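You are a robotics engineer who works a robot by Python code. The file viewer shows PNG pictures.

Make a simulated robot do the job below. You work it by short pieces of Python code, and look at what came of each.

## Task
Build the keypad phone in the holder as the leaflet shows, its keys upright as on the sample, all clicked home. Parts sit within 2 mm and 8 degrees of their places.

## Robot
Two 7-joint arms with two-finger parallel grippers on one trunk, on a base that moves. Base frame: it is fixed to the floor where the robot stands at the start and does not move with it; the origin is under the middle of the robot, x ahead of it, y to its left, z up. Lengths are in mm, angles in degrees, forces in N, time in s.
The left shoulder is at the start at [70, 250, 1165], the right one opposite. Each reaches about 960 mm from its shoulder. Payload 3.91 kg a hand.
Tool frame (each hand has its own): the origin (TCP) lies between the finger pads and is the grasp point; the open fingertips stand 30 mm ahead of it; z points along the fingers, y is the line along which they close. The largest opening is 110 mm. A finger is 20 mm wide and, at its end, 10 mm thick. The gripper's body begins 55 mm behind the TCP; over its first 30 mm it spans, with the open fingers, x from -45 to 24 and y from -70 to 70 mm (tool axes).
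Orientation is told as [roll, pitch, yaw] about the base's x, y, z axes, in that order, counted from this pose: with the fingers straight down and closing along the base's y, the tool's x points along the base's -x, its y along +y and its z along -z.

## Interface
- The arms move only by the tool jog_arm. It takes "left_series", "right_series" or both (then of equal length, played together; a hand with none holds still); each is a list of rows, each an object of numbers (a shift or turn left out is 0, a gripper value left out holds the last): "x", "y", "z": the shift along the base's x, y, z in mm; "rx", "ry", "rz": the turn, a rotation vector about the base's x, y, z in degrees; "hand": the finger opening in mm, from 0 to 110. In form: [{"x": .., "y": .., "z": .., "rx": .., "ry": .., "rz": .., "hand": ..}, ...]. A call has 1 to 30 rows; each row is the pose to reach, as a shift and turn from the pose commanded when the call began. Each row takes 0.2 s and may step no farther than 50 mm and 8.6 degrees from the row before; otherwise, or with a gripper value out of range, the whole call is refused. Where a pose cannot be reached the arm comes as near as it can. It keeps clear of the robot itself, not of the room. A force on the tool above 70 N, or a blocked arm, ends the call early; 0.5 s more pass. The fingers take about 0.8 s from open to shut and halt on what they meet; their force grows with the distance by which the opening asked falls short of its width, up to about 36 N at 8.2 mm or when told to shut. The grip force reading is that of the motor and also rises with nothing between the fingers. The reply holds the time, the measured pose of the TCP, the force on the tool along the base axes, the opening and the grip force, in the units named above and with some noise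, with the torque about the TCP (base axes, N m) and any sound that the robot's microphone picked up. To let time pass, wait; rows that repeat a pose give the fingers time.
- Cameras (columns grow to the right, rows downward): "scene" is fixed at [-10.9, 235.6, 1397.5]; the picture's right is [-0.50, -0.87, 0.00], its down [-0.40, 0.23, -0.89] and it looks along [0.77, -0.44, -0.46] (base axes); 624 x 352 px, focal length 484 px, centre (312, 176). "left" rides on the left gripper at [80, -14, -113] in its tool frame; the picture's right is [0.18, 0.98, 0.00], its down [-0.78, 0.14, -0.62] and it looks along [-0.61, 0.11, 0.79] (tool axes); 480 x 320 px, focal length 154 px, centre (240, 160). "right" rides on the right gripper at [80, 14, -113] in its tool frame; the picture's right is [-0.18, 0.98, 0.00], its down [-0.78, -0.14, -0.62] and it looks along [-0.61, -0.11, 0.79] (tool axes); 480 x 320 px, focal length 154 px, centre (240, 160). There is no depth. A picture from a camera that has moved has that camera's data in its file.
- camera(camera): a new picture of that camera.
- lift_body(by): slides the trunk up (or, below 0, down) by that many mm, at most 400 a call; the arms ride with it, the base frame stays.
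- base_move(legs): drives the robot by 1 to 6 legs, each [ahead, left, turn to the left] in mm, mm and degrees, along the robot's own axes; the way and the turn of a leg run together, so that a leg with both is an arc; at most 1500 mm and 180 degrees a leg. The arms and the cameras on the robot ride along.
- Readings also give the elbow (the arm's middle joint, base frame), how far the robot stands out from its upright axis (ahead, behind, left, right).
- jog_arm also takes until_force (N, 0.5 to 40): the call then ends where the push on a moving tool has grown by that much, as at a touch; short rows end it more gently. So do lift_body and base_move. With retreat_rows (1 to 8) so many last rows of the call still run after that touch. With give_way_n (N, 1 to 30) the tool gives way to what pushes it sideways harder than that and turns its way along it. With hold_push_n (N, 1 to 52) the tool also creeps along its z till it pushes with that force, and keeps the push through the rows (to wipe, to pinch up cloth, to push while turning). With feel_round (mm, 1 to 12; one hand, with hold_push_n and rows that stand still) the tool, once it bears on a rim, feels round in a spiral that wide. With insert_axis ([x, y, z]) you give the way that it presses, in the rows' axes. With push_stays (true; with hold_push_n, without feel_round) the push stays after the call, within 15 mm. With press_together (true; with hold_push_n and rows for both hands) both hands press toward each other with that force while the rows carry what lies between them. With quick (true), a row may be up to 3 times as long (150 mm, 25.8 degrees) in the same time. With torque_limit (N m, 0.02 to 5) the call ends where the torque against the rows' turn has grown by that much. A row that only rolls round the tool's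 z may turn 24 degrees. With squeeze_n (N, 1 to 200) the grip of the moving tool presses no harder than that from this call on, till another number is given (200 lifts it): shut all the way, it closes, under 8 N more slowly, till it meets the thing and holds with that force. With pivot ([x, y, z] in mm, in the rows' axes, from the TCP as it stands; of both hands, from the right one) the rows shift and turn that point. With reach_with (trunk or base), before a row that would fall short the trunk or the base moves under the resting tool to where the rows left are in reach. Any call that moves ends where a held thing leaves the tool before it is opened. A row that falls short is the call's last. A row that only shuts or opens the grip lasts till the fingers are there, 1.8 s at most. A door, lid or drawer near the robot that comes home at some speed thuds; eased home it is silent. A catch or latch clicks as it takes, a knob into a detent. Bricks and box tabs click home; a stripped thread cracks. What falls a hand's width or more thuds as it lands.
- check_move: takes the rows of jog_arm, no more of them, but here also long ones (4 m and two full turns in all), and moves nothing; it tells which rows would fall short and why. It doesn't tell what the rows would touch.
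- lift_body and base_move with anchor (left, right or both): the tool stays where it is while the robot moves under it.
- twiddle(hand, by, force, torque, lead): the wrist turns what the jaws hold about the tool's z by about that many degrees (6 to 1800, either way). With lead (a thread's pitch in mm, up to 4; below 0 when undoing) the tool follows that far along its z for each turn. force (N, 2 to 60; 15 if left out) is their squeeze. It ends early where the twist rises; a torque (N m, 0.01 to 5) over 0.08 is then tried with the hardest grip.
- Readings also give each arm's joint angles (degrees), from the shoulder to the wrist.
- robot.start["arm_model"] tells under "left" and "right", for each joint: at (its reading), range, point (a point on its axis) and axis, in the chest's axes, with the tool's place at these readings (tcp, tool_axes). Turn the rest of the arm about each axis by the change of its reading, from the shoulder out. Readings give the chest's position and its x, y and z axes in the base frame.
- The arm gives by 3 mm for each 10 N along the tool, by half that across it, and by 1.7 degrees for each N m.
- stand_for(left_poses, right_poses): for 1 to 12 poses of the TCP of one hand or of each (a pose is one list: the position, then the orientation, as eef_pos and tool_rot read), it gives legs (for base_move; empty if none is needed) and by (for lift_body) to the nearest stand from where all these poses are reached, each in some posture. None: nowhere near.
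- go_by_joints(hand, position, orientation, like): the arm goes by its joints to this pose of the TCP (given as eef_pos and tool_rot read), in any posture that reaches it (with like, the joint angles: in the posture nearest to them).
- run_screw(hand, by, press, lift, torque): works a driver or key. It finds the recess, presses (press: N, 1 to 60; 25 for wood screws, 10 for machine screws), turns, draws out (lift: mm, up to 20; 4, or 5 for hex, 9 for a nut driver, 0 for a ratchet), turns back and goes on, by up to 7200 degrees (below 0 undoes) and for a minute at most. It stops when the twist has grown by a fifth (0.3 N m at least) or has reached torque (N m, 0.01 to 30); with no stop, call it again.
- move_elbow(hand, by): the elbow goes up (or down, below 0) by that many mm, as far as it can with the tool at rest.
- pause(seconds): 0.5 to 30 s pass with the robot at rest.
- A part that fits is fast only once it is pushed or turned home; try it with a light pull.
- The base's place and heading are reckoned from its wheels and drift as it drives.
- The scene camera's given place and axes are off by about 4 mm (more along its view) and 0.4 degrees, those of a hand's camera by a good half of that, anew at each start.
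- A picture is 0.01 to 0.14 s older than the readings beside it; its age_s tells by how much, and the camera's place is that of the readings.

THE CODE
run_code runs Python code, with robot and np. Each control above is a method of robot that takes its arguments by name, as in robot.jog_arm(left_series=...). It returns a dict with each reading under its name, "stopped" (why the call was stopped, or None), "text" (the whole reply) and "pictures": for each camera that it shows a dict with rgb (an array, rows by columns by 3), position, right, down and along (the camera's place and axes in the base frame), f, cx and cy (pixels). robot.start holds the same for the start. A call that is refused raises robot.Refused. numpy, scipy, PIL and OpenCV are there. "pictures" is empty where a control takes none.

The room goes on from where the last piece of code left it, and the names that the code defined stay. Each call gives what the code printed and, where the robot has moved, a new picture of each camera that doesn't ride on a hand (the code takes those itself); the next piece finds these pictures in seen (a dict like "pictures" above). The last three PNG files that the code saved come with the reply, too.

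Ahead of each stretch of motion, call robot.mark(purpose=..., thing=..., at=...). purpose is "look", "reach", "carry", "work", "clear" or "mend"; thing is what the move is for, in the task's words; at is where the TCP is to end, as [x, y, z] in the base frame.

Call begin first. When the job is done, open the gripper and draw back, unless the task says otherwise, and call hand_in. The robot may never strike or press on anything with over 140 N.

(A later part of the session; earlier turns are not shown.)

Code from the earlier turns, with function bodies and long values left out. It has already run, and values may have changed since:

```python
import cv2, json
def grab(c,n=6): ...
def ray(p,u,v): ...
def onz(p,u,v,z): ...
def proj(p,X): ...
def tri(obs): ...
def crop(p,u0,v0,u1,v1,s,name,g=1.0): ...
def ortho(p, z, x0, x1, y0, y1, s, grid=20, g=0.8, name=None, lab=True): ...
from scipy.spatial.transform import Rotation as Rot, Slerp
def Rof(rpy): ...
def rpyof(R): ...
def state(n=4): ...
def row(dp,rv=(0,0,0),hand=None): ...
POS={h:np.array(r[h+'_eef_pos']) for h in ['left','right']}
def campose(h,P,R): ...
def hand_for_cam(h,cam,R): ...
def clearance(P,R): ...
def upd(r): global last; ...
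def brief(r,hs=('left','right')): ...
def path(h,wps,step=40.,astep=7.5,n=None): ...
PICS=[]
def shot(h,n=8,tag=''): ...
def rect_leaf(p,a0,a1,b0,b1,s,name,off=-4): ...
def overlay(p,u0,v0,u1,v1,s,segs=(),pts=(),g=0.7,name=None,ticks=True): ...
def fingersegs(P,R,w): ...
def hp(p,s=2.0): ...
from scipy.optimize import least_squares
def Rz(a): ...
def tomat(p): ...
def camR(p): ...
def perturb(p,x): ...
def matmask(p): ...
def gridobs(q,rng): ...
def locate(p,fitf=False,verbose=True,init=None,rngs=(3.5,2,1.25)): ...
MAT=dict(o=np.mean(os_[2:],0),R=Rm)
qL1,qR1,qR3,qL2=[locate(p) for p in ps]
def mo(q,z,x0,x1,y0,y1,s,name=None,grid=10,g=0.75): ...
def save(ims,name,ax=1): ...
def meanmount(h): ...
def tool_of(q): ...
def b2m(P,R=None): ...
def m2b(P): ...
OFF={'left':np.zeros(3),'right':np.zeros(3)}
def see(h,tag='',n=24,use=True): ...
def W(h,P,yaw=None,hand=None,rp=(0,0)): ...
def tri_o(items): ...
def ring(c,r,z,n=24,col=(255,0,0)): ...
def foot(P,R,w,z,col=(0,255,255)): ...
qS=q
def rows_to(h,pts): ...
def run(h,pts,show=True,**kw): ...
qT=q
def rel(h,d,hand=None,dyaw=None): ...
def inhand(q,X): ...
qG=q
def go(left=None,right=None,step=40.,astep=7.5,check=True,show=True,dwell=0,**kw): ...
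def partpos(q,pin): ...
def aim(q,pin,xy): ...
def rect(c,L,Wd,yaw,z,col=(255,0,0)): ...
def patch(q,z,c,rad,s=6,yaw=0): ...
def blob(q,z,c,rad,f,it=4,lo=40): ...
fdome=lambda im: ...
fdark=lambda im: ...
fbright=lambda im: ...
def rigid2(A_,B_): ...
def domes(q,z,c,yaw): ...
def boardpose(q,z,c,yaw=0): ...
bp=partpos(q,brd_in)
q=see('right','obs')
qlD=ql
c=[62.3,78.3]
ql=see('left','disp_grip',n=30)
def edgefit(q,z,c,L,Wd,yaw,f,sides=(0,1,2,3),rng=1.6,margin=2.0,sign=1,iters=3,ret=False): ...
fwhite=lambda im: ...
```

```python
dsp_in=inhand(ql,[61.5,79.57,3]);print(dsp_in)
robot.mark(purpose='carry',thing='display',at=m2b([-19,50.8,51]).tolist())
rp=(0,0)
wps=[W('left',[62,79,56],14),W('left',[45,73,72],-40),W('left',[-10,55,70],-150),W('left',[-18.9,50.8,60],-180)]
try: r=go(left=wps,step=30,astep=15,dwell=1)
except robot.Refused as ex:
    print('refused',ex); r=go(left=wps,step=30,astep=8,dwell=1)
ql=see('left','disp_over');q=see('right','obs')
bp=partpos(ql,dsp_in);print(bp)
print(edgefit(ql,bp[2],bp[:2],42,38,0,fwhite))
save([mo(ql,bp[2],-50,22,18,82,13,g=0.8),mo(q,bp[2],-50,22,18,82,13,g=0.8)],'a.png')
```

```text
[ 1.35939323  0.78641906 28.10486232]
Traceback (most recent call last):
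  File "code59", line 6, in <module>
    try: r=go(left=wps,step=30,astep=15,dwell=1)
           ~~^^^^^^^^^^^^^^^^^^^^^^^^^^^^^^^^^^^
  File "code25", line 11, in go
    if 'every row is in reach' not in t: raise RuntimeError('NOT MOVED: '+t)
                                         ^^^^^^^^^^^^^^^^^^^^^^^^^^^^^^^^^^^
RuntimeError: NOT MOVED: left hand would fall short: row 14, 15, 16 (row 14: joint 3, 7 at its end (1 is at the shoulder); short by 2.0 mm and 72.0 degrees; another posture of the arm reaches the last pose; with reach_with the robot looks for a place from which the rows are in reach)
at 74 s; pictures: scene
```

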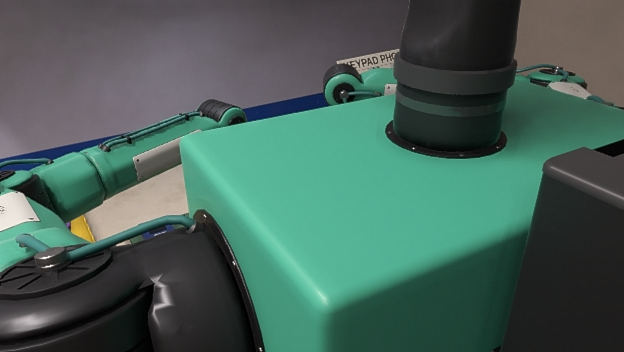

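```python
def unwrap_rows(rows):
    prev=np.zeros(3)
    for r_ in rows:
        v=np.array([r_['rx'],r_['ry'],r_['rz']]); n=np.linalg.norm(v)
        if n>1e-6:
            alt=v*(n-360)/n
            if np.linalg.norm(alt-prev)<np.linalg.norm(v-prev): v=alt
        r_['rx'],r_['ry'],r_['rz']=map(float,v); prev=v
    return rows
_path=path
def path(h,wps,step=40.,astep=7.5,n=None):
    o=_path(h,wps,step,astep,n); unwrap_rows(o[0]); return o
try: r=go(left=wps,step=30,astep=15,dwell=1)
except robot.Refused as ex:
    print('refused',ex); r=go(left=wps,step=30,astep=8,dwell=1)
ql=see('left','disp_over');q=see('right','obs')
bp=partpos(ql,dsp_in);print(bp)
print(edgefit(ql,bp[2],bp[:2],42,38,0,fwhite))
save([mo(ql,bp[2],-50,22,18,82,13,g=0.8),mo(q,bp[2],-50,22,18,82,13,g=0.8)],'a.png')
```

```text
refused row 2 steps farther than a row can; nothing moved
t 79.5 stopped: None
  left [703.5, -63.8, 919.3] [-0.1, -0.1, -176.7] F [0.6, -1.0, 0.0] M [-0.01, 0.0, 0.01] w 37.4 gf 10.5 J [83.0, 10.4, -90.0, 92.6, 82.8, -89.0, -94.2]
  >> left joints allow a turn about the tool's z of: [70.0, -270.0]
left disp_over n 167 mad 0.259 x [-0.77  0.63  0.87 -0.03 -0.17 -0.15] sd [0.22 0.11 0.08 0.03 0.05 0.03]
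  tcp(mat) [-25.49  50.6   58.78] rpy [-1.0000e-01  1.2000e-01  1.7988e+02] | seen-cmd [-5.62 -0.22 -6.02] [-1.0000e-01  1.2000e-01  3.5988e+02] | seen-read [-4.9  -0.83 -4.49]
right obs n 160 mad 0.147 x [ 0.25 -0.68  0.59  0.09 -0.08  0.04] sd [0.23 0.22 0.18 0.06 0.06 0.03]
  tcp(mat) [ -26.02 -121.5    83.66] rpy [ 0.3  -0.21 -0.19] | seen-cmd [ 3.58 -0.9  -5.34] [ 0.3  -0.21 -0.19] | seen-read [ 3.34 -2.54 -4.5 ]
[-24.0691186   49.86087071  30.67193966]
(array([-24.14,  49.89]), np.float64(-0.19), {0: np.float64(0.38), 1: np.float64(0.2), 2: np.float64(-0.62), 3: np.float64(-0.18)})
at 80 s; pictures: scene, a.png
```

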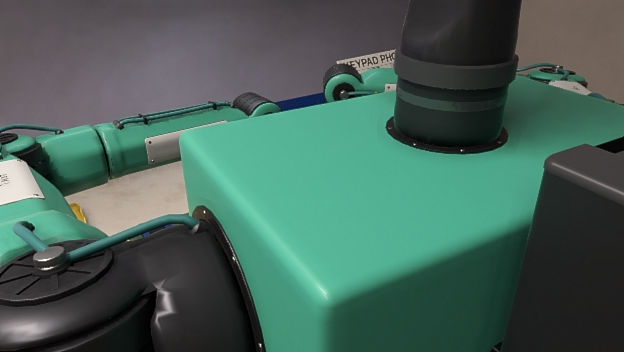

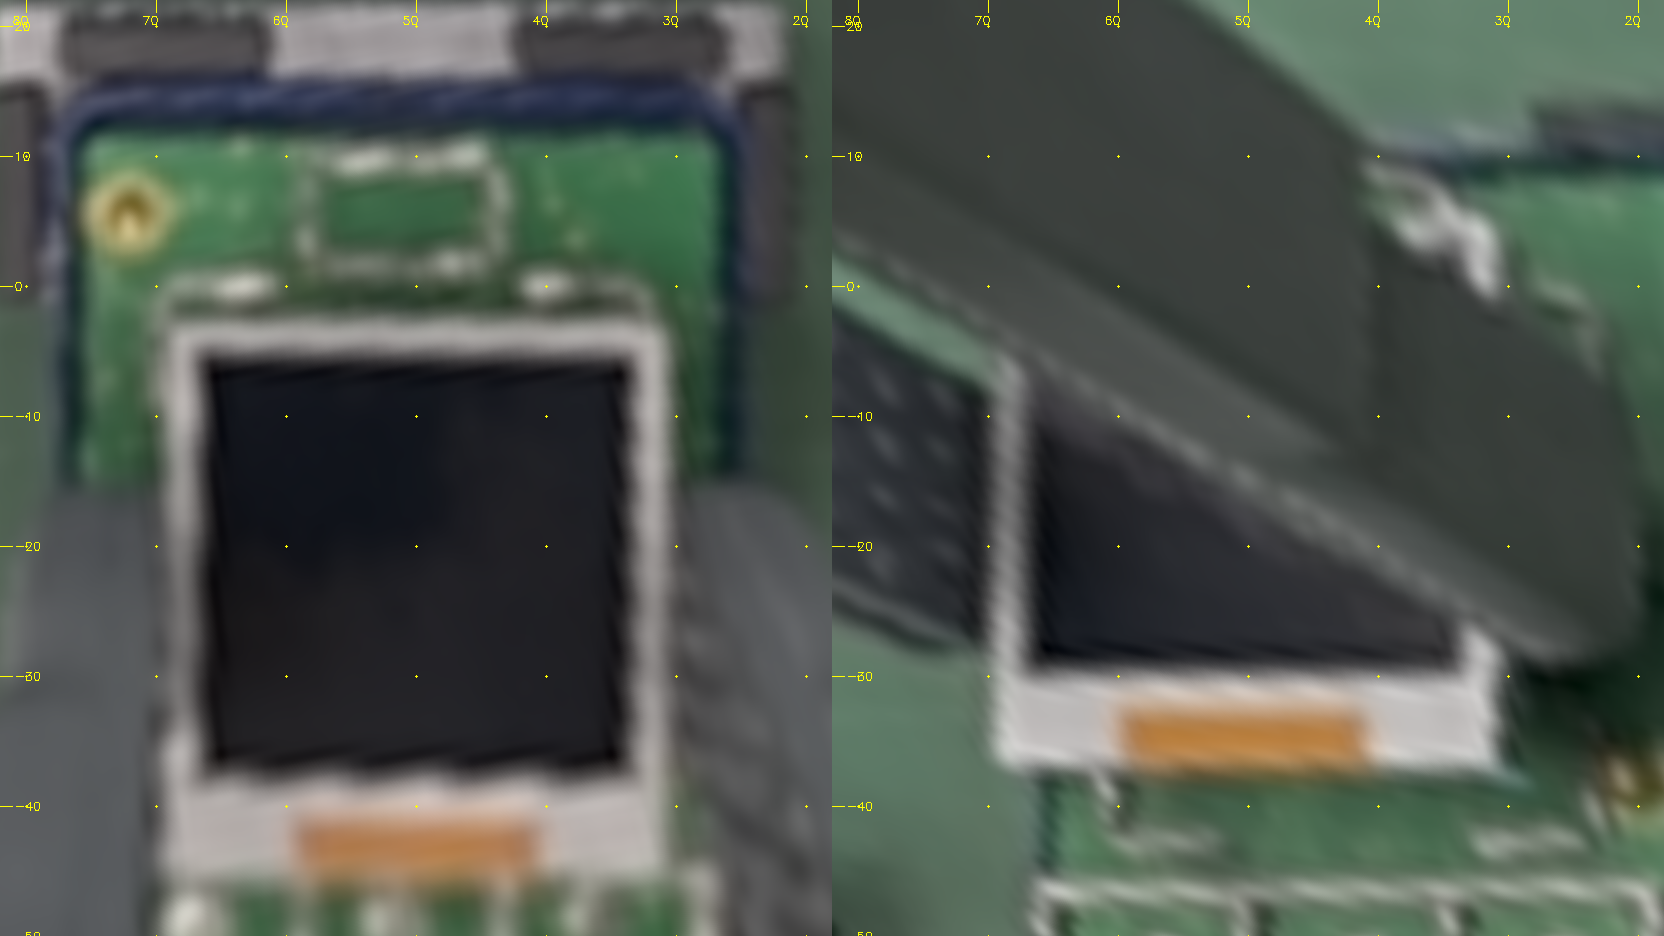

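```python
BAD={'disp_over'}
def fitcorr():
    C={}
    for h in('left','right'):
        ps=[p for p in PICS if p['h']==h and 'q' in p and p['tag'] not in BAD and p['tag']!='obs']
        A_=[];b_=[];A2=[];b2=[]
        for p in ps:
            g=tomat(p);Rt=MAT['R'].T@p['R']
            A_.append(np.c_[np.eye(3),Rt]);b_.append(p['q']['position']-g['position'])
            b2.append(Rot.from_matrix(camR(p['q'])@camR(g).T).as_rotvec(degrees=True))
        A_=np.vstack(A_);reg=np.c_[np.zeros((3,3)),np.eye(3)]*0.1
        x=np.linalg.lstsq(np.vstack([A_,reg]),np.r_[np.concatenate(b_),np.zeros(3)],rcond=None)[0]
        y=np.linalg.lstsq(np.vstack([A_,reg]),np.r_[np.concatenate(b2),np.zeros(3)],rcond=None)[0]
        print(h,len(ps),x.round(2),(A_@x-np.concatenate(b_)).reshape(-1,3).std(0).round(2),y.round(2))
        C[h]=(x,y)
    return C
CORR=fitcorr()
def predicted(p):
    x,y=CORR[p['h']];Rt=MAT['R'].T@p['R']
    return perturb(tomat(p),np.r_[x[:3]+Rt@x[3:],y[:3]+Rt@y[3:]])
def coarse(q):
    L=np.log(q['rgb'].astype(np.float32).mean(2)+10); rid=cv2.GaussianBlur(L,(0,0),0.7)-cv2.GaussianBlur(L,(0,0),2); m=cv2.erode(matmask(q).astype(np.uint8),np.ones((5,5),np.uint8))>0
    m[200:]=False; v,u=np.nonzero(m)
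    d=np.array(q['along'])+np.outer((u+.5-240)/q['f'],q['right'])+np.outer((v+.5-160)/q['f'],q['down'])
    X=q['position']-d*(q['position'][2]/d[:,2:3]); ok=(abs(X[:,0])<150)&(X[:,1]>-150)&(X[:,1]<270)&(d[:,2]<0)
    w=np.clip(rid[v,u],-.02,.02)[ok];X=X[ok];out=[]
    for ax in(0,1):
        ts=np.arange(-8,8.01,.25); sc=[(w*np.exp(-(((X[:,ax]+t+10)%20-10)/0.8)**2)).sum() for t in ts]; out.append(ts[np.argmax(sc)])
    return out
def see(h,tag='',n=24,use=True,p=None,verbose=True):
    if p is None: p=shot(h,n,tag)
    q0=predicted(p); dx,dy=coarse(q0)
    q=locate(p,init=perturb(q0,np.array([dx,dy,0,0,0,0])),rngs=(2.5,1.5,1.25),verbose=False); p['q']=q
    P,R=tool_of(q); q['TP'],q['TR']=P,R; cP,cR=b2m(p['CP'],p['CR']); r=q['obs'][3]
    dr=Rot.from_matrix(R@cR.T).as_rotvec(degrees=True)
    if verbose: print(' ',h,p['tag'],'n',len(r),'mad %.2f'%(np.median(abs(r))*1.48),'coarse',dx,dy,'tcp',P.round(2),'rpy',rpyof(R).round(2).tolist(),'| seen-cmd',(P-cP).round(2),dr.round(2).tolist())
    if use: OFF[h]=P-cP
    return q
np.set_printoptions(suppress=True)
ql=see('left',p=[p for p in PICS if p['tag']=='disp_over'][0]); BAD=set()
bp=partpos(ql,dsp_in);print(bp)
print(edgefit(ql,bp[2],bp[:2],42,38,0,fwhite))
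save([mo(ql,bp[2],-50,22,18,82,13,g=0.8),mo(ql,21,-50,22,18,82,13,g=0.8)],'a.png')
```

```text
left 15 [ 3.93 -1.04 -0.39  3.38 -1.1  -0.66] [0.6  0.57 0.68] [ 0.05 -0.06 -0.09  0.08  0.1  -0.05]
right 19 [ 1.93 -0.29  0.53  0.67 -0.68  0.37] [0.6  0.4  0.58] [-0.11  0.11  0.2  -0.3  -0.27  0.17]
  left disp_over n 324 mad 0.16 coarse -0.25 0.0 tcp [-17.69  50.48  58.76] rpy [-0.13, 0.13, 179.94] | seen-cmd [ 2.18 -0.34 -6.03] [0.13, -0.13, -0.06]
[-16.2690341   49.75669335  30.65226335]
(array([-16.35,  49.78]), np.float64(-0.14), {0: np.float64(0.38), 1: np.float64(0.19), 2: np.float64(-0.61), 3: np.float64(-0.19)})
at 80 s; pictures: a.png
```

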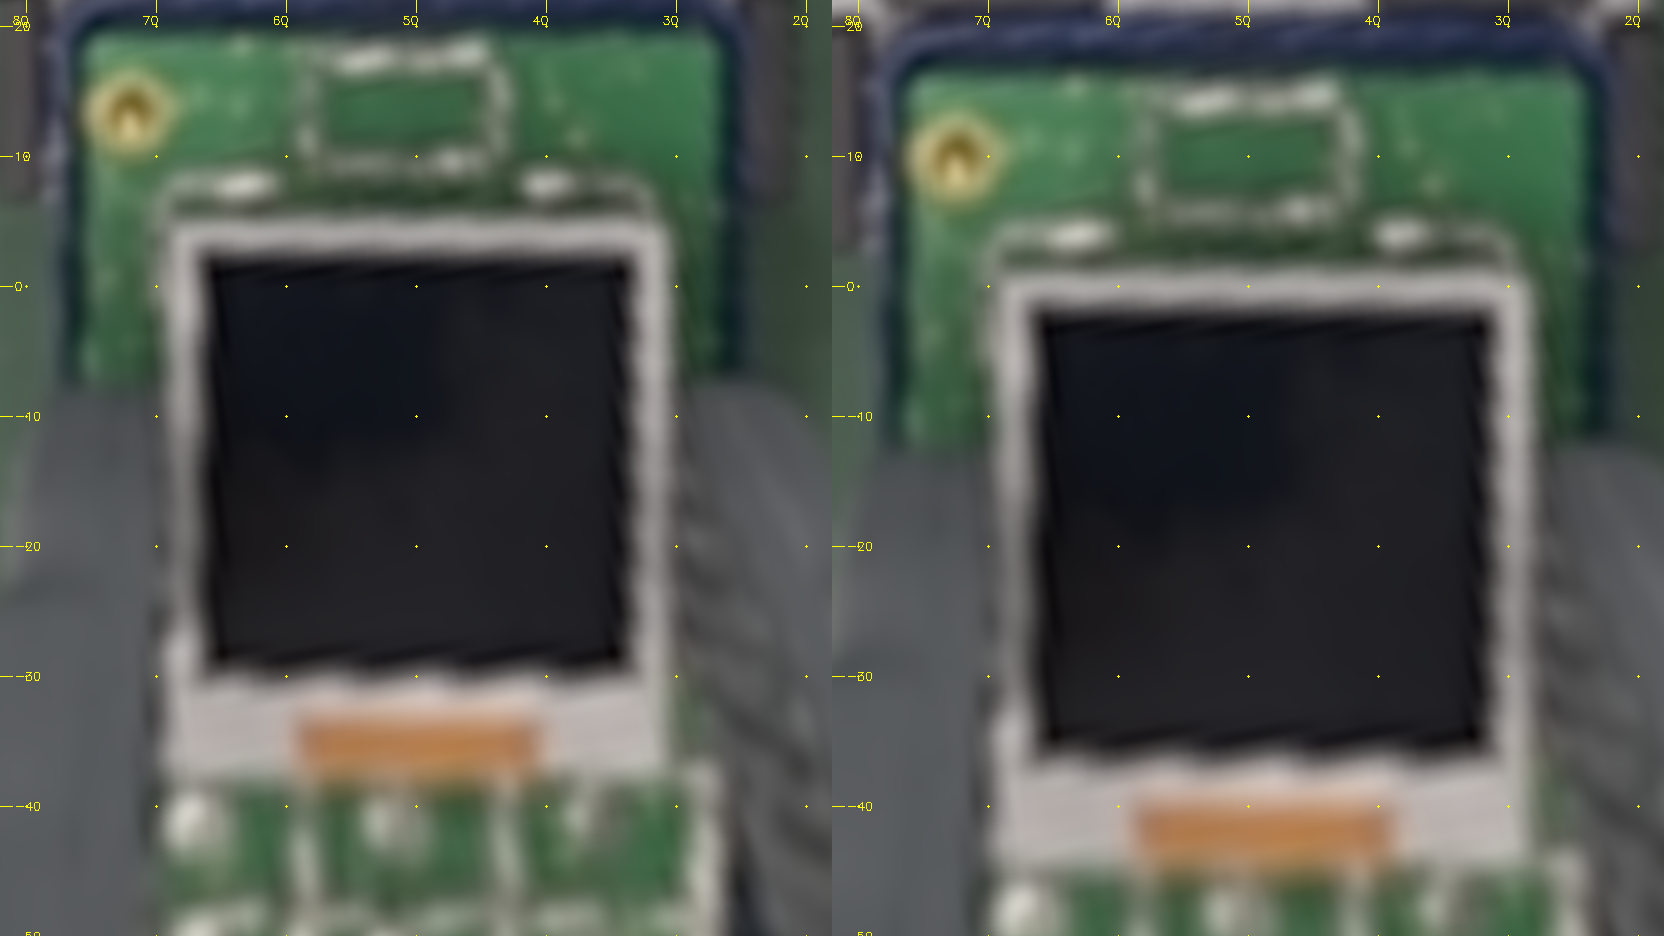

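```python
CORR=fitcorr()
OFF['left']=np.array([1.9,-0.5,-5.6])
c=aim(ql,dsp_in,[-17.75,50.05])
r=run('left',[W('left',c+[z]) for z in [56.5,54.5]+list(np.arange(53.5,46.4,-0.7))],until_force=2.5)
ql=see('left','disp_down');q=see('right','obs')
bp=partpos(ql,dsp_in);print(bp)
print(edgefit(ql,bp[2],bp[:2],42,38,0,fwhite))
save([mo(ql,bp[2],-50,22,18,82,13,g=0.8),mo(q,bp[2],-50,22,18,82,13,g=0.8)],'a.png')
```

```text
left 16 [ 3.91 -0.97 -0.23  3.33 -1.14 -0.55] [0.59 0.56 0.67] [ 0.03 -0.05 -0.03  0.07  0.1   0.  ]
right 19 [ 1.93 -0.29  0.53  0.67 -0.68  0.37] [0.6  0.4  0.58] [-0.11  0.11  0.2  -0.3  -0.27  0.17]
t 81.3 stopped: stopped in row 6 (left hand): the force on the tool changed by as much as was asked; the commanded pose now lies on the row's line, as far along as the tool got
  left [701.9, -63.7, 911.0] [-0.1, -0.1, -176.6] F [0.4, 0.6, -0.4] M [0.02, -0.02, -0.05] w 37.4 gf 10.6 J [82.4, 10.4, -90.4, 92.7, 82.2, -88.6, -93.9]
  >> left joints allow a turn about the tool's z of: [70.0, -270.0]
  >> stopped in row 6 (left hand): the force on the tool changed by as much as was asked; the commanded pose now lies on the row's line, as far along as the tool got
  left disp_down n 319 mad 0.15 coarse -0.25 0.25 tcp [-19.19  50.96  51.06] rpy [-0.14, 0.08, -179.89] | seen-cmd [ 1.88 -0.31 -3.9 ] [0.14, -0.08, 0.11]
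  right obs n 159 mad 0.16 coarse -1.25 0.0 tcp [ -26.1  -121.38   83.78] rpy [0.24, -0.22, -0.2] | seen-cmd [ 3.5  -0.78 -5.22] [0.24, -0.22, -0.2]
[-17.78904401  50.24484186  22.95807625]
(array([-17.94,  50.19]), np.float64(-0.21), {0: np.float64(0.3), 1: np.float64(0.28), 2: np.float64(-0.2), 3: np.float64(-0.16)})
at 81 s; pictures: scene, a.png
```

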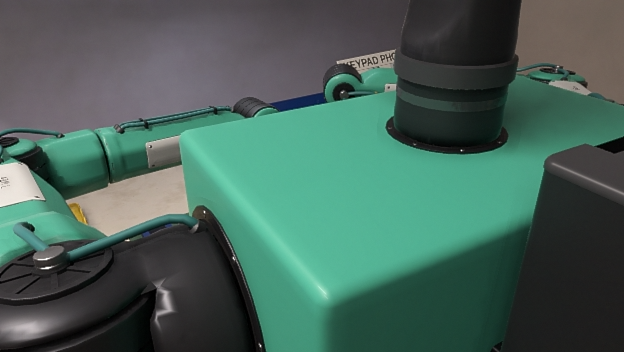

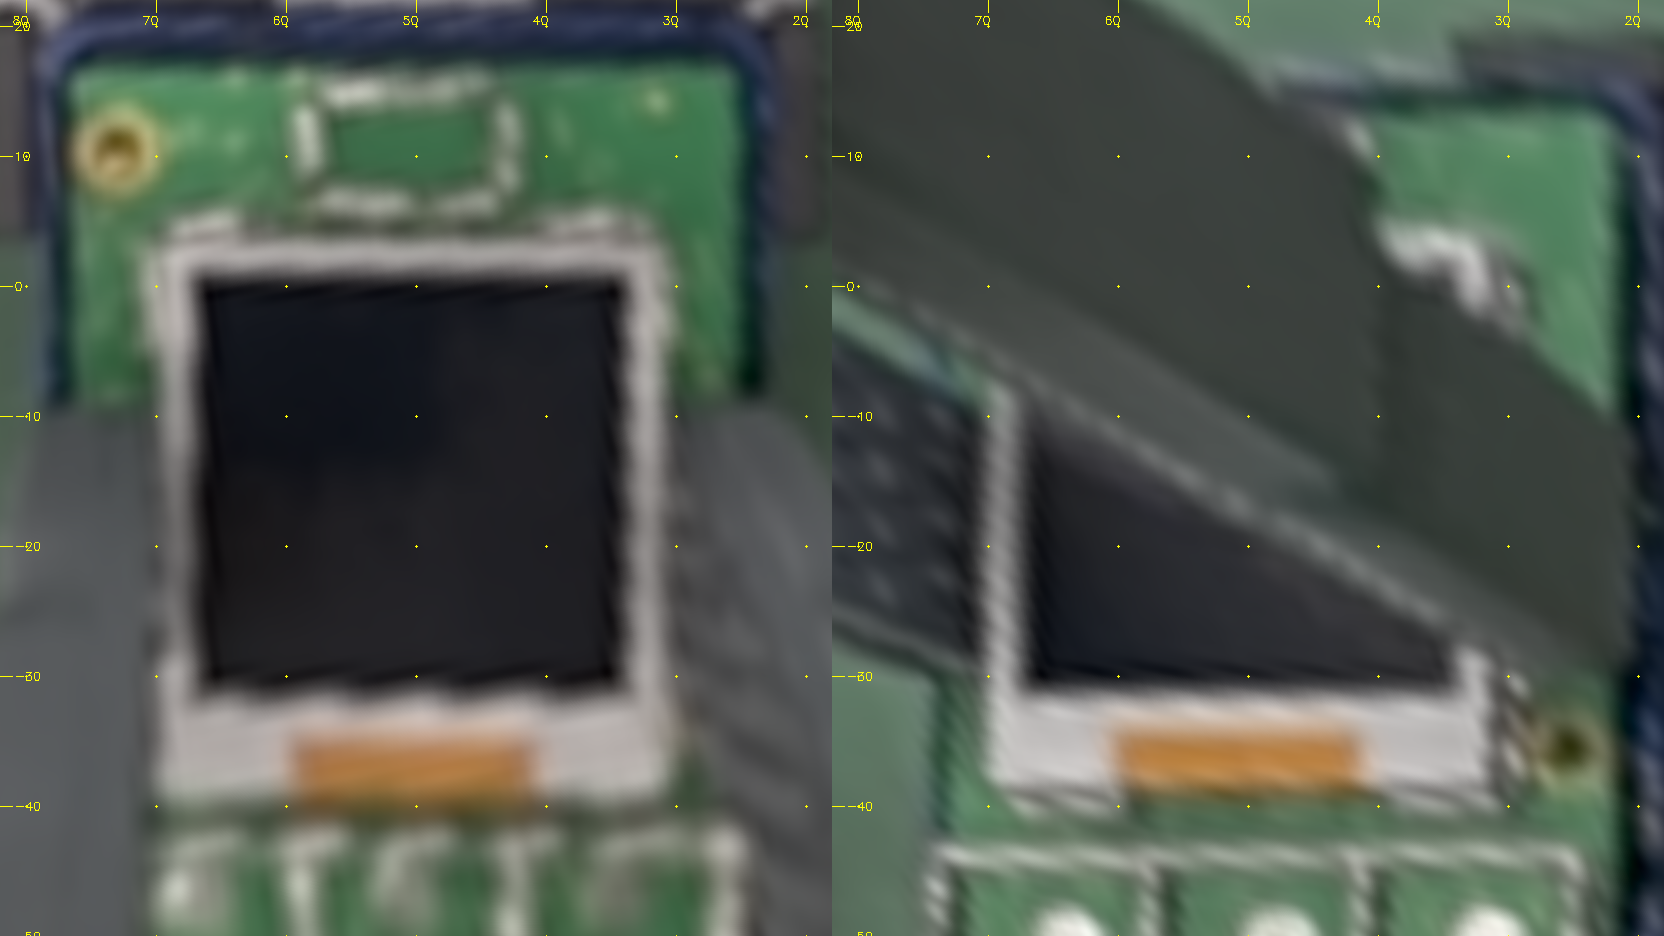

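```python
robot.mark(purpose='work',thing='display: press home',at=POS['left'].tolist())
r=run('left',[rel('left',[0,0,-d]) for d in np.arange(1,8.1,1)],until_force=7)
ql=see('left','disp_press');bp=partpos(ql,dsp_in);print(bp)
print(edgefit(ql,22.8,bp[:2],42,38,0,fwhite))
```

```text
t 83.1 stopped: stopped in row 7 (left hand): the force on the tool changed by as much as was asked; the commanded pose now lies on the row's line, as far along as the tool got
  left [701.3, -65.1, 910.0] [-0.1, -0.1, -176.6] F [0.1, -0.1, 1.0] M [0.0, -0.01, 0.0] w 37.4 gf 10.1 J [82.3, 10.4, -90.4, 92.8, 82.1, -88.6, -93.8]
  >> left joints allow a turn about the tool's z of: [70.0, -270.0]
  >> stopped in row 7 (left hand): the force on the tool changed by as much as was asked; the commanded pose now lies on the row's line, as far along as the tool got
  left disp_press n 316 mad 0.14 coarse -1.25 -1.0 tcp [-19.84  50.72  50.67] rpy [-0.12, 0.09, -179.89] | seen-cmd [ 1.23 -0.55 -3.29] [0.12, -0.09, 0.11]
[-18.43767567  49.99939239  22.56516638]
(array([-18.54,  49.97]), np.float64(-0.04), {0: np.float64(0.37), 1: np.float64(0.25), 2: np.float64(-0.27), 3: np.float64(-0.26)})
at 83 s; pictures: scene
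```

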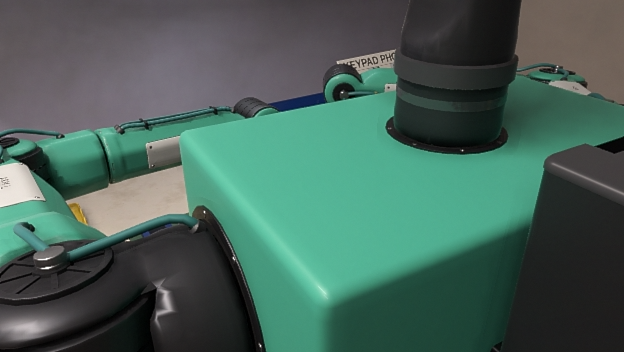

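```python
r=run('left',[rel('left',[0.5,0,-d]) for d in np.arange(1.2,12.1,1.2)],until_force=14,squeeze_n=22)
ql=see('left','disp_press2');bp=partpos(ql,dsp_in);print(bp)
print(edgefit(ql,22.7,bp[:2],42,38,0,fwhite))
```

```text
t 84.9 stopped: stopped in row 6 (left hand): the force on the tool changed by as much as was asked; the commanded pose now lies on the row's line, as far along as the tool got
  left [701.4, -65.3, 909.9] [-0.1, -0.1, -176.6] F [0.7, 0.1, 0.5] M [0.0, 0.03, -0.01] w 37.1 gf 20.5 J [82.2, 10.4, -90.3, 92.8, 82.0, -88.7, -93.8]
  >> left joints allow a turn about the tool's z of: [70.0, -270.0]
  >> stopped in row 6 (left hand): the force on the tool changed by as much as was asked; the commanded pose now lies on the row's line, as far along as the tool got
  left disp_press2 n 312 mad 0.14 coarse -1.25 -1.0 tcp [-19.65  50.52  50.61] rpy [-0.13, 0.11, -179.9] | seen-cmd [ 0.92 -0.75 -3.25] [0.13, -0.11, 0.1]
[-18.23223445  49.80512128  22.50201802]
(array([-18.36,  49.72]), np.float64(-0.11), {0: np.float64(0.39), 1: np.float64(0.2), 2: np.float64(-0.32), 3: np.float64(-0.17)})
at 85 s; pictures: scene
```

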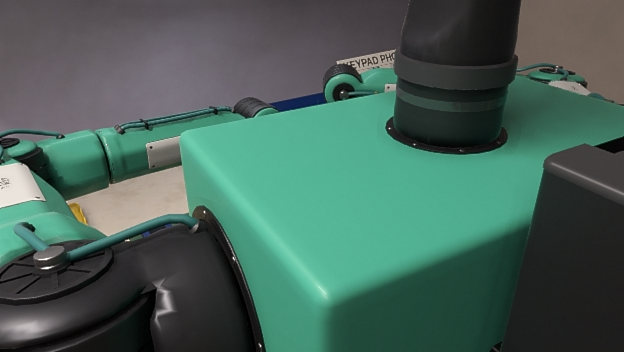

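```python
robot.mark(purpose='clear',thing='display',at=m2b([-19.5,50.5,65]).tolist())
r=run('left',[rel('left',[0,0,0.3],44)],show=False)
OFF['left']=np.array([1.5,-0.5,-4.0]);OFF['right']=np.array([4.0,-1.0,-5.0])
def tcp_for(xy,yaw,pin):
    return (np.array(xy)-(Rof([0,0,yaw])@np.array([pin[0],pin[1],0]))[:2]).tolist()
c=tcp_for([150.3,74],-210,(-4.2,0.7));print(c)
robot.mark(purpose='reach',thing='earpiece',at=m2b(c+[31]).tolist())
r=go(left=[W('left',[-18,51,68],-181,42),W('left',[60,60,72],-195,30),W('left',[c[0]-8,c[1]-1,58],-208,22),W('left',c+[44],-210,21)],
     right=[W('right',[40,-136,50],-39,22)],step=32,dwell=1)
ql=see('left','ear_hover');q=see('right','menu_hover')
save([mo(ql,3,130,170,54,94,22,g=0.7),mo(q,6.2,20,60,-156,-116,22,g=0.7)],'a.png')
overlay(ql,0,0,480,200,4,name='b.png')
```

```text
[154.28730669589464, 72.5062177826491]
t 87.8 stopped: None
  left [871.8, -30.5, 902.7] [0.1, -0.2, 153.4] F [0.0, 0.1, 0.3] M [0.02, -0.02, -0.02] w 21.1 gf 0.1 J [83.4, 4.0, -89.7, 57.7, 84.5, -86.3, -152.8]
  right [771.9, -245.1, 910.1] [0.0, -0.2, -35.7] F [0.0, 0.4, 0.7] M [-0.03, 0.0, 0.0] w 22.5 gf 0.1 J [75.6, 45.5, -79.8, 98.2, -100.3, 91.1, -92.7]
  >> left joints allow a turn about the tool's z of: [10.0, -330.0]
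  >> right joints allow a turn about the tool's z of: [270.0, -80.0]
  left ear_hover n 128 mad 0.23 coarse -1.0 0.0 tcp [152.14  73.9   41.96] rpy [0.26, 0.28, 150.13] | seen-cmd [-0.65  0.89 -6.04] [-0.36, -0.11, 0.13]
  right menu_hover n 139 mad 0.11 coarse 0.25 -0.25 tcp [  39.38 -135.77   49.41] rpy [0.07, -0.11, -39.15] | seen-cmd [ 3.38 -0.77 -5.59] [-0.02, -0.14, -0.15]
at 88 s; pictures: scene, a.png, b.png
```

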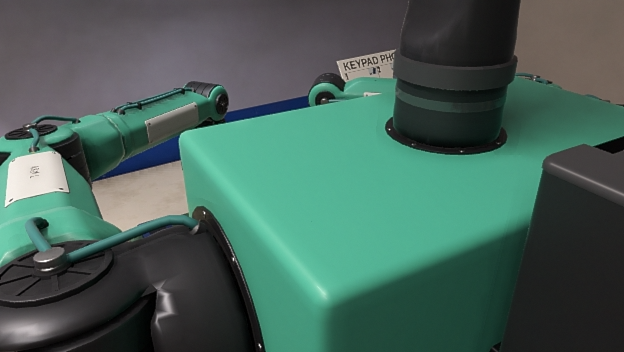

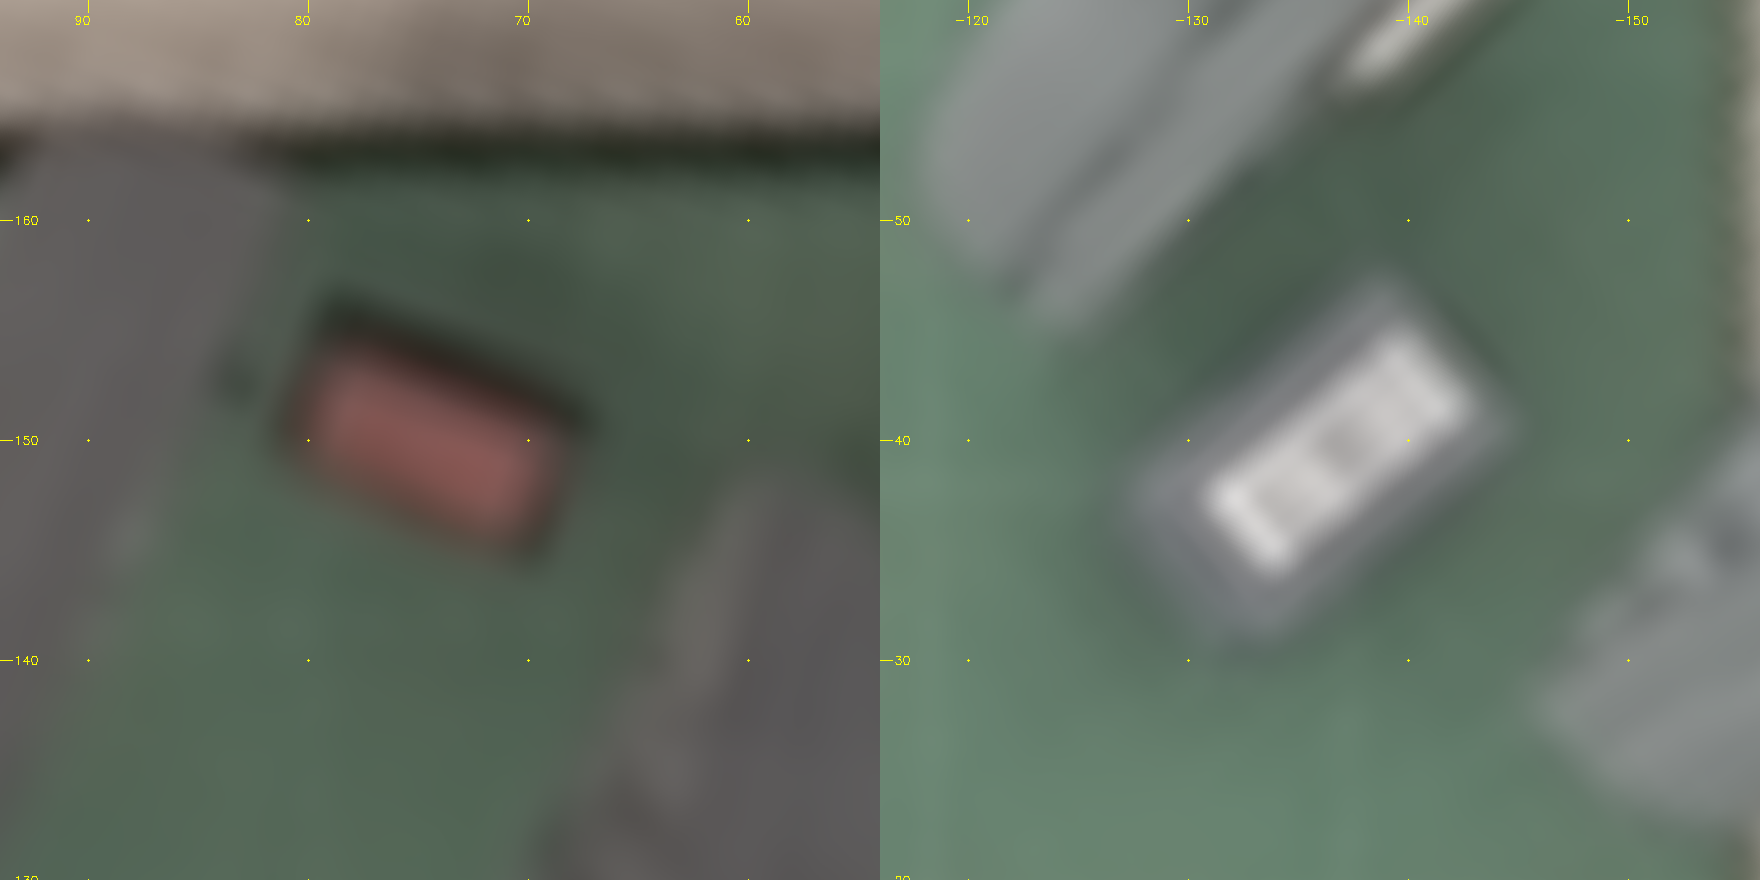

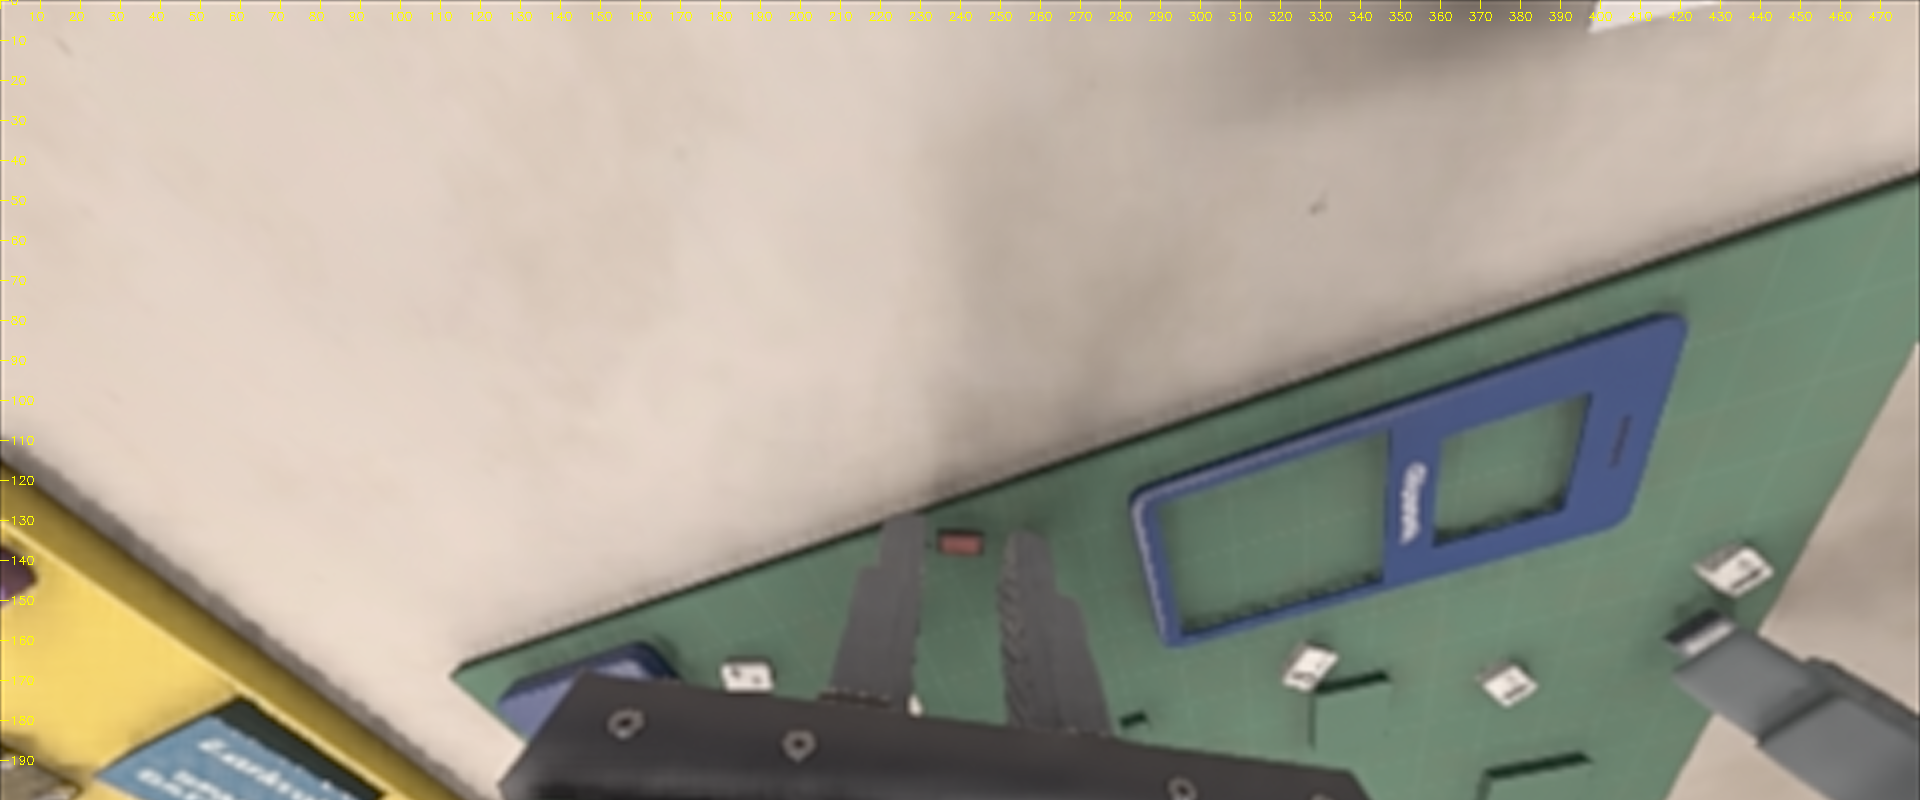

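```python
qM=q; qlE=ql
GX=(-150,160)
c=tcp_for([149.75,74.2],-202.3,(-4.2,0.7));print(c)
OFF['left']=np.array([-0.3,0.5,-5.7])
r=run('left',[W('left',c+[z],y,18.5) for z,y in ((39,-206),(35.5,-202.4),(32.5,-202.4),(31.4,-202.4),(31.4,-202.4))],until_force=2.5)
ql=see('left','ear_low')
def keyview(q,z,c,yaw,s=22,rad=11,g=0.8):
    im,_=patch(q,z,c,rad,s=s,yaw=yaw); im=im[::-1,::-1]
    return (255*(np.clip(im,0,255)/255)**g).astype(np.uint8)
save([keyview(k,6.2,(39.2,-136.6),-39) for k in (qM,qT,qG,qS)],'a.png')
```

```text
[153.90150012889058, 73.25393093284823]
t 89.1 stopped: None
  left [875.6, -30.8, 893.4] [0.0, -0.1, 160.8] F [0.1, 0.0, 0.7] M [-0.02, -0.03, 0.02] w 17.8 gf 0.1 J [82.4, 3.6, -89.5, 56.4, 83.6, -85.6, -146.2]
  >> left joints allow a turn about the tool's z of: [20.0, -320.0]
  left ear_low n 96 mad 0.17 coarse -1.0 -1.25 tcp [156.51  73.19  32.74] rpy [0.06, 0.2, 157.41] | seen-cmd [ 2.31  0.44 -4.36] [-0.13, -0.16, -0.19]
at 89 s; pictures: scene, a.png
```

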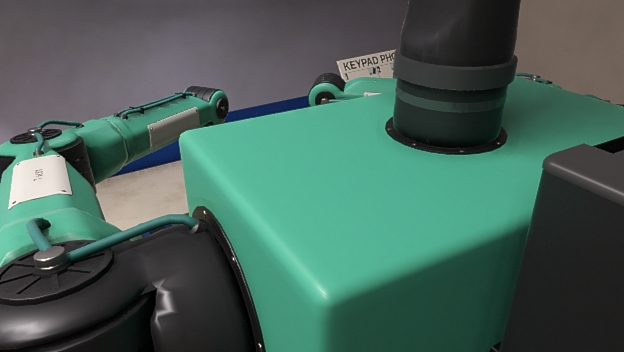

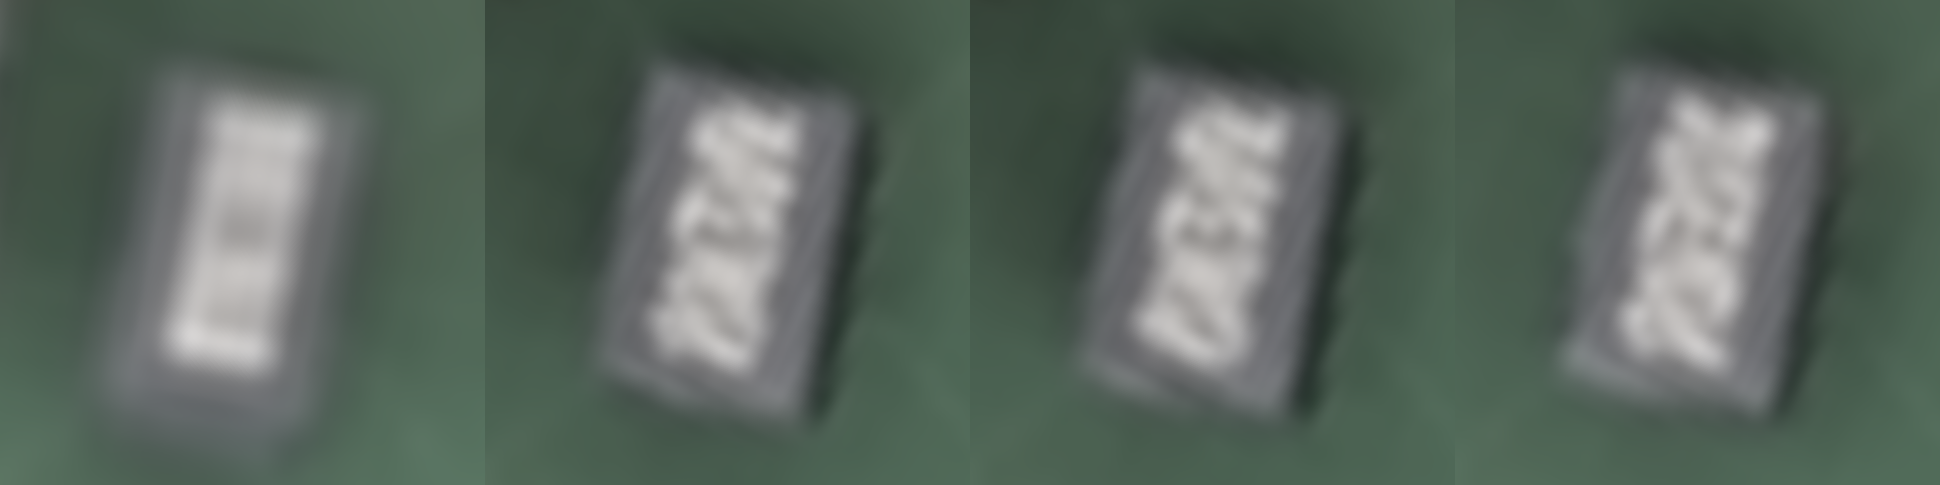

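```python
r=run('left',[rel('left',[-2.0,0,-1.1])]*2,until_force=2.5)
ql=see('left','ear_low2')
def stack(qs_,z,c,yaw,s=20,rad=11,align=True):
    ims=[patch(k,z,c,rad,s=s,yaw=yaw)[0] for k in qs_]
    if align:
        for it in range(2):
            ref=np.mean([i.mean(2)/i.mean() for i in ims],0).astype(np.float32)
            for n,i in enumerate(ims):
                M=np.eye(2,3,dtype=np.float32)
                try:
                    _,M=cv2.findTransformECC(ref,i.mean(2).astype(np.float32),M,cv2.MOTION_TRANSLATION,(3,50,1e-5),None,5)
                    ims[n]=cv2.warpAffine(i,M,i.shape[1::-1],flags=cv2.INTER_LINEAR+cv2.WARP_INVERSE_MAP,borderMode=cv2.BORDER_REPLICATE)
                except cv2.error: pass
    im=np.mean([i/i.mean() for i in ims],0); return im[::-1,::-1]
def show(im,sharp=1.0,s=20,lo=0.0):
    im=im+sharp*(im-cv2.GaussianBlur(im,(0,0),s*0.8)); a,b=np.percentile(im,[1,99.8]); a=a+(b-a)*lo
    return (np.clip((im-a)/(b-a),0,1)*255).astype(np.uint8)
ks=[p['q'] for p in PICS if p['tag'] in('spk_hover','spk_touch','spk_c','spk_touch2','spk_grip','spk_grip2') and p['h']=='right']+[qR3]
a=stack(ks,6.2,(39.2,-136.6),41,s=30)
save([show(a,2,30,0.4),show(a,2,30,0.4)[::-1,::-1]],'a.png')
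```

```text
t 89.7 stopped: None
  left [872.4, -30.5, 892.0] [0.1, -0.1, 160.7] F [-0.3, 0.4, 0.6] M [-0.02, -0.02, 0.0] w 17.8 gf 0.2 J [82.3, 3.7, -89.5, 56.9, 83.5, -85.5, -145.8]
  >> left joints allow a turn about the tool's z of: [20.0, -320.0]
  left ear_low2 n 90 mad 0.19 coarse -0.5 0.25 tcp [153.22  73.25  30.24] rpy [0.35, 0.55, 157.62] | seen-cmd [ 1.02  0.5  -5.76] [-0.53, -0.37, 0.02]
at 90 s; pictures: scene, a.png
```

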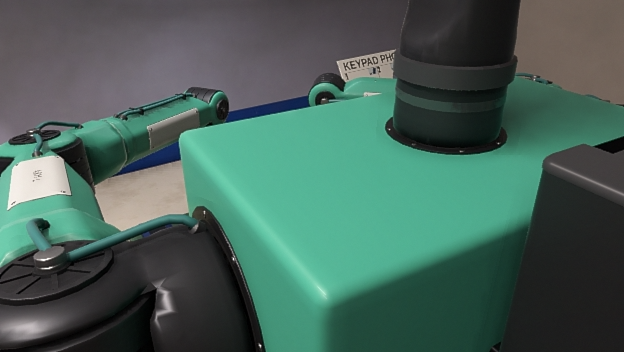

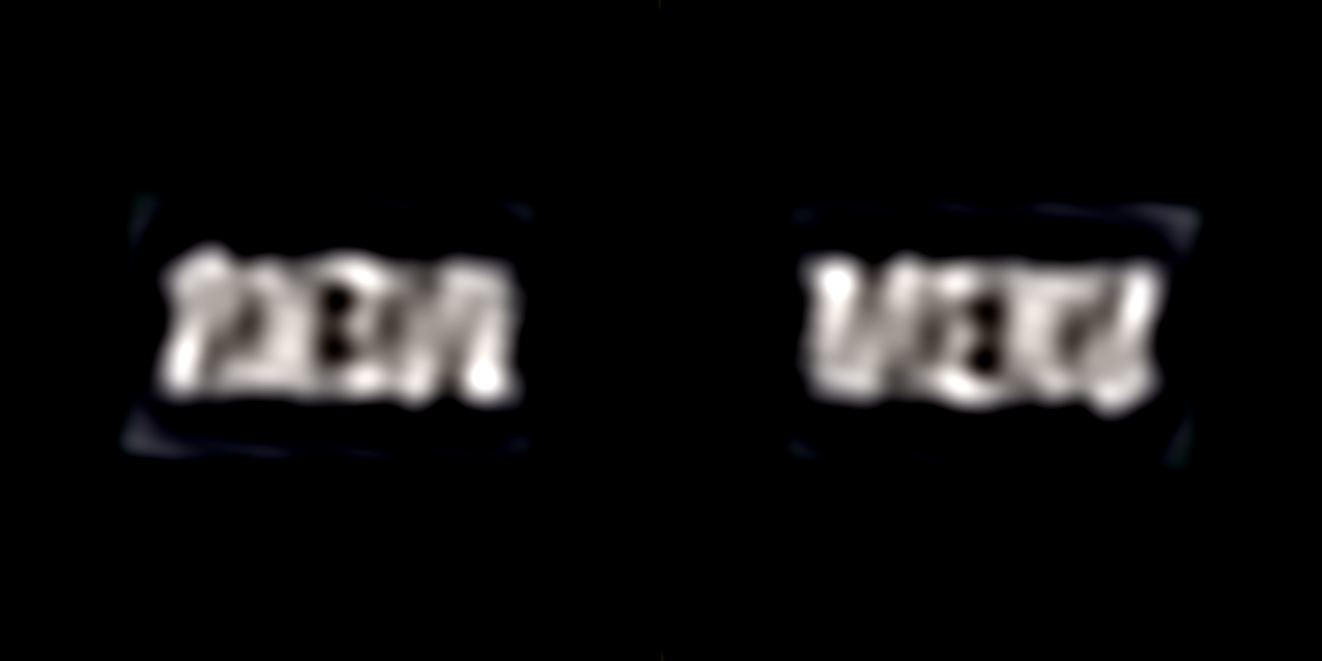

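```python
r=run('left',[rel('left',[0,0,0.2]),rel('left',[0,0,0.2],0)],squeeze_n=10)
ql=see('left','ear_grip',n=40)
fred=lambda im:(im[...,0]-im[...,1])
print(edgefit(qlE,3.6,(149.75,74.2),6,12,-22.3,fred,margin=1))
ee=edgefit(ql,3.6,(149.75,74.2),6,12,-22.3,fred,margin=1);print(ee)
save([mo(ql,3.6,130,170,54,94,22,g=0.7)],'a.png')
```

```text
t 90.7 stopped: None
  left [872.4, -32.2, 890.7] [0.0, -0.1, 160.8] F [0.0, -0.7, -0.8] M [-0.01, 0.0, -0.02] w 13.4 gf 9.4 J [82.3, 3.6, -89.5, 56.8, 83.5, -85.7, -145.8]
  >> left joints allow a turn about the tool's z of: [20.0, -320.0]
  left ear_grip n 93 mad 0.18 coarse -1.75 -2.0 tcp [153.56  72.38  31.72] rpy [0.03, 0.19, 157.47] | seen-cmd [ 1.36 -0.38 -4.48] [-0.1, -0.16, -0.13]
(array([149.77,  74.43]), np.float64(-24.11), {0: np.float64(-0.4), 1: np.float64(-0.51), 2: np.float64(0.28), 3: np.float64(0.93)})
(array([150.27,  73.97]), np.float64(-22.82), {0: np.float64(-0.36), 1: None, 2: np.float64(0.51), 3: np.float64(0.02)})
at 91 s; pictures: scene, a.png
```

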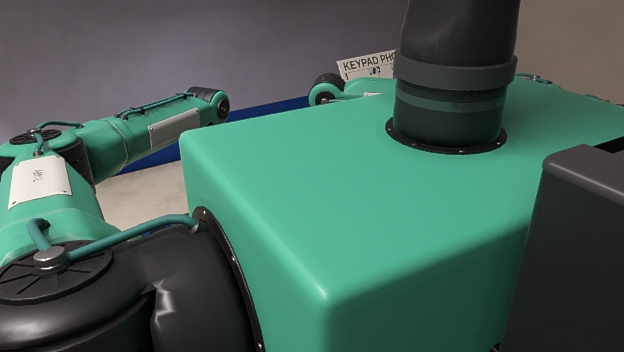

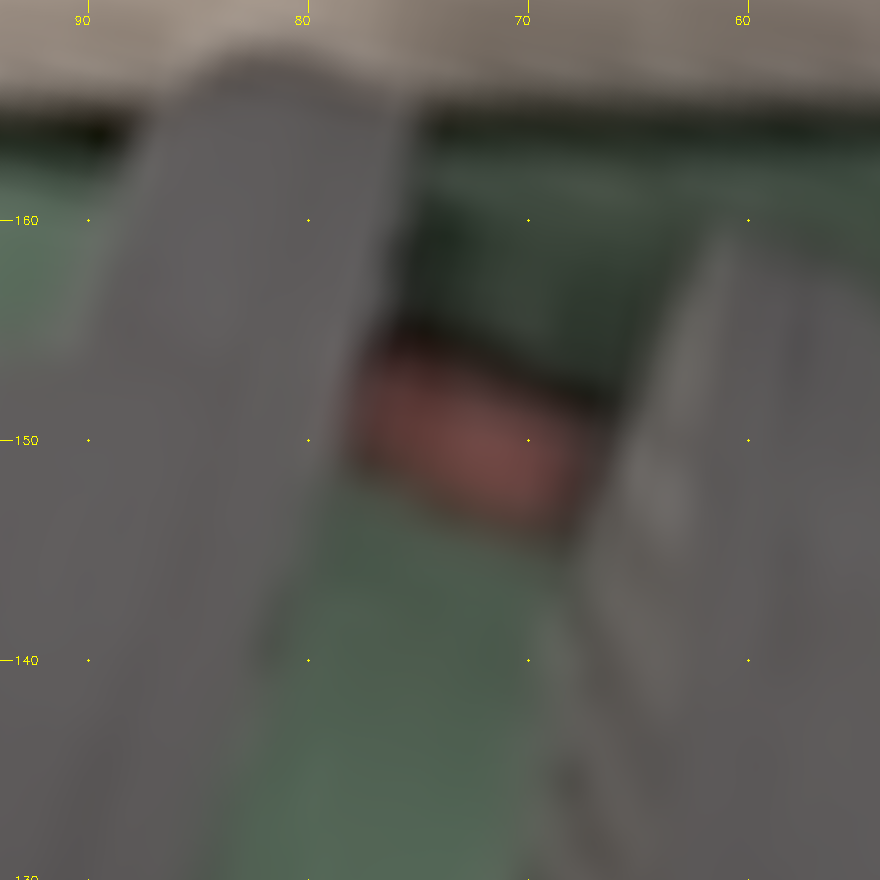

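```python
ear_in=inhand(ql,[150.27,73.97,3.6]);ear_in[1]=0.75;print(ear_in)
c=tcp_for([10.1,50.2],-180,ear_in)
OFF['left']=np.array([1.4,-0.2,-4.8])
robot.mark(purpose='carry',thing='earpiece',at=m2b(c+[51.5]).tolist())
r=go(left=[W('left',[150,72,52],-201),W('left',[100,64,68],-192),W('left',[25,52,68],-181),W('left',c+[59],-180)],step=32,dwell=1)
ql=see('left','ear_over')
bp=partpos(ql,ear_in);print(bp,edgefit(ql,bp[2],bp[:2],5.2,11,0,fred,sides=(0,2),margin=1.5))
fring=lambda im:im[...,0]-im[...,2]
print('hole',blob(ql,19.6,(9.2,72.5),4.5,fring,lo=55),blob(qlD,19.6,(9.2,72.5),4.5,fring,lo=55))
save([mo(ql,bp[2],-10,30,30,82,17,g=0.7),mo(ql,21,-10,30,30,82,17,g=0.7)],'a.png')
```

```text
[-3.74084531  0.75       28.10358694]
t 92.7 stopped: None
  left [734.2, -63.5, 922.1] [-0.2, 0.0, -177.0] F [0.7, 0.7, 0.0] M [0.0, 0.02, 0.02] w 13.4 gf 10.2 J [83.1, 9.5, -89.5, 87.0, 83.0, -89.1, -99.4]
  >> left joints allow a turn about the tool's z of: [70.0, -280.0]
  left ear_over n 336 mad 0.14 coarse -1.25 0.5 tcp [13.69 50.29 61.81] rpy [-0.27, 0.24, 179.63] | seen-cmd [ 1.25 -0.86 -1.99] [0.27, -0.24, -0.37]
[10.06776641 49.69989514 33.68329447] (array([10.38, 49.7 ]), np.float64(-3.84), {0: np.float64(0.3), 2: np.float64(-0.25)})
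hole [ 8.33804474 72.81231368] [ 9.33015584 72.612429  ]
at 93 s; pictures: scene, a.png
```

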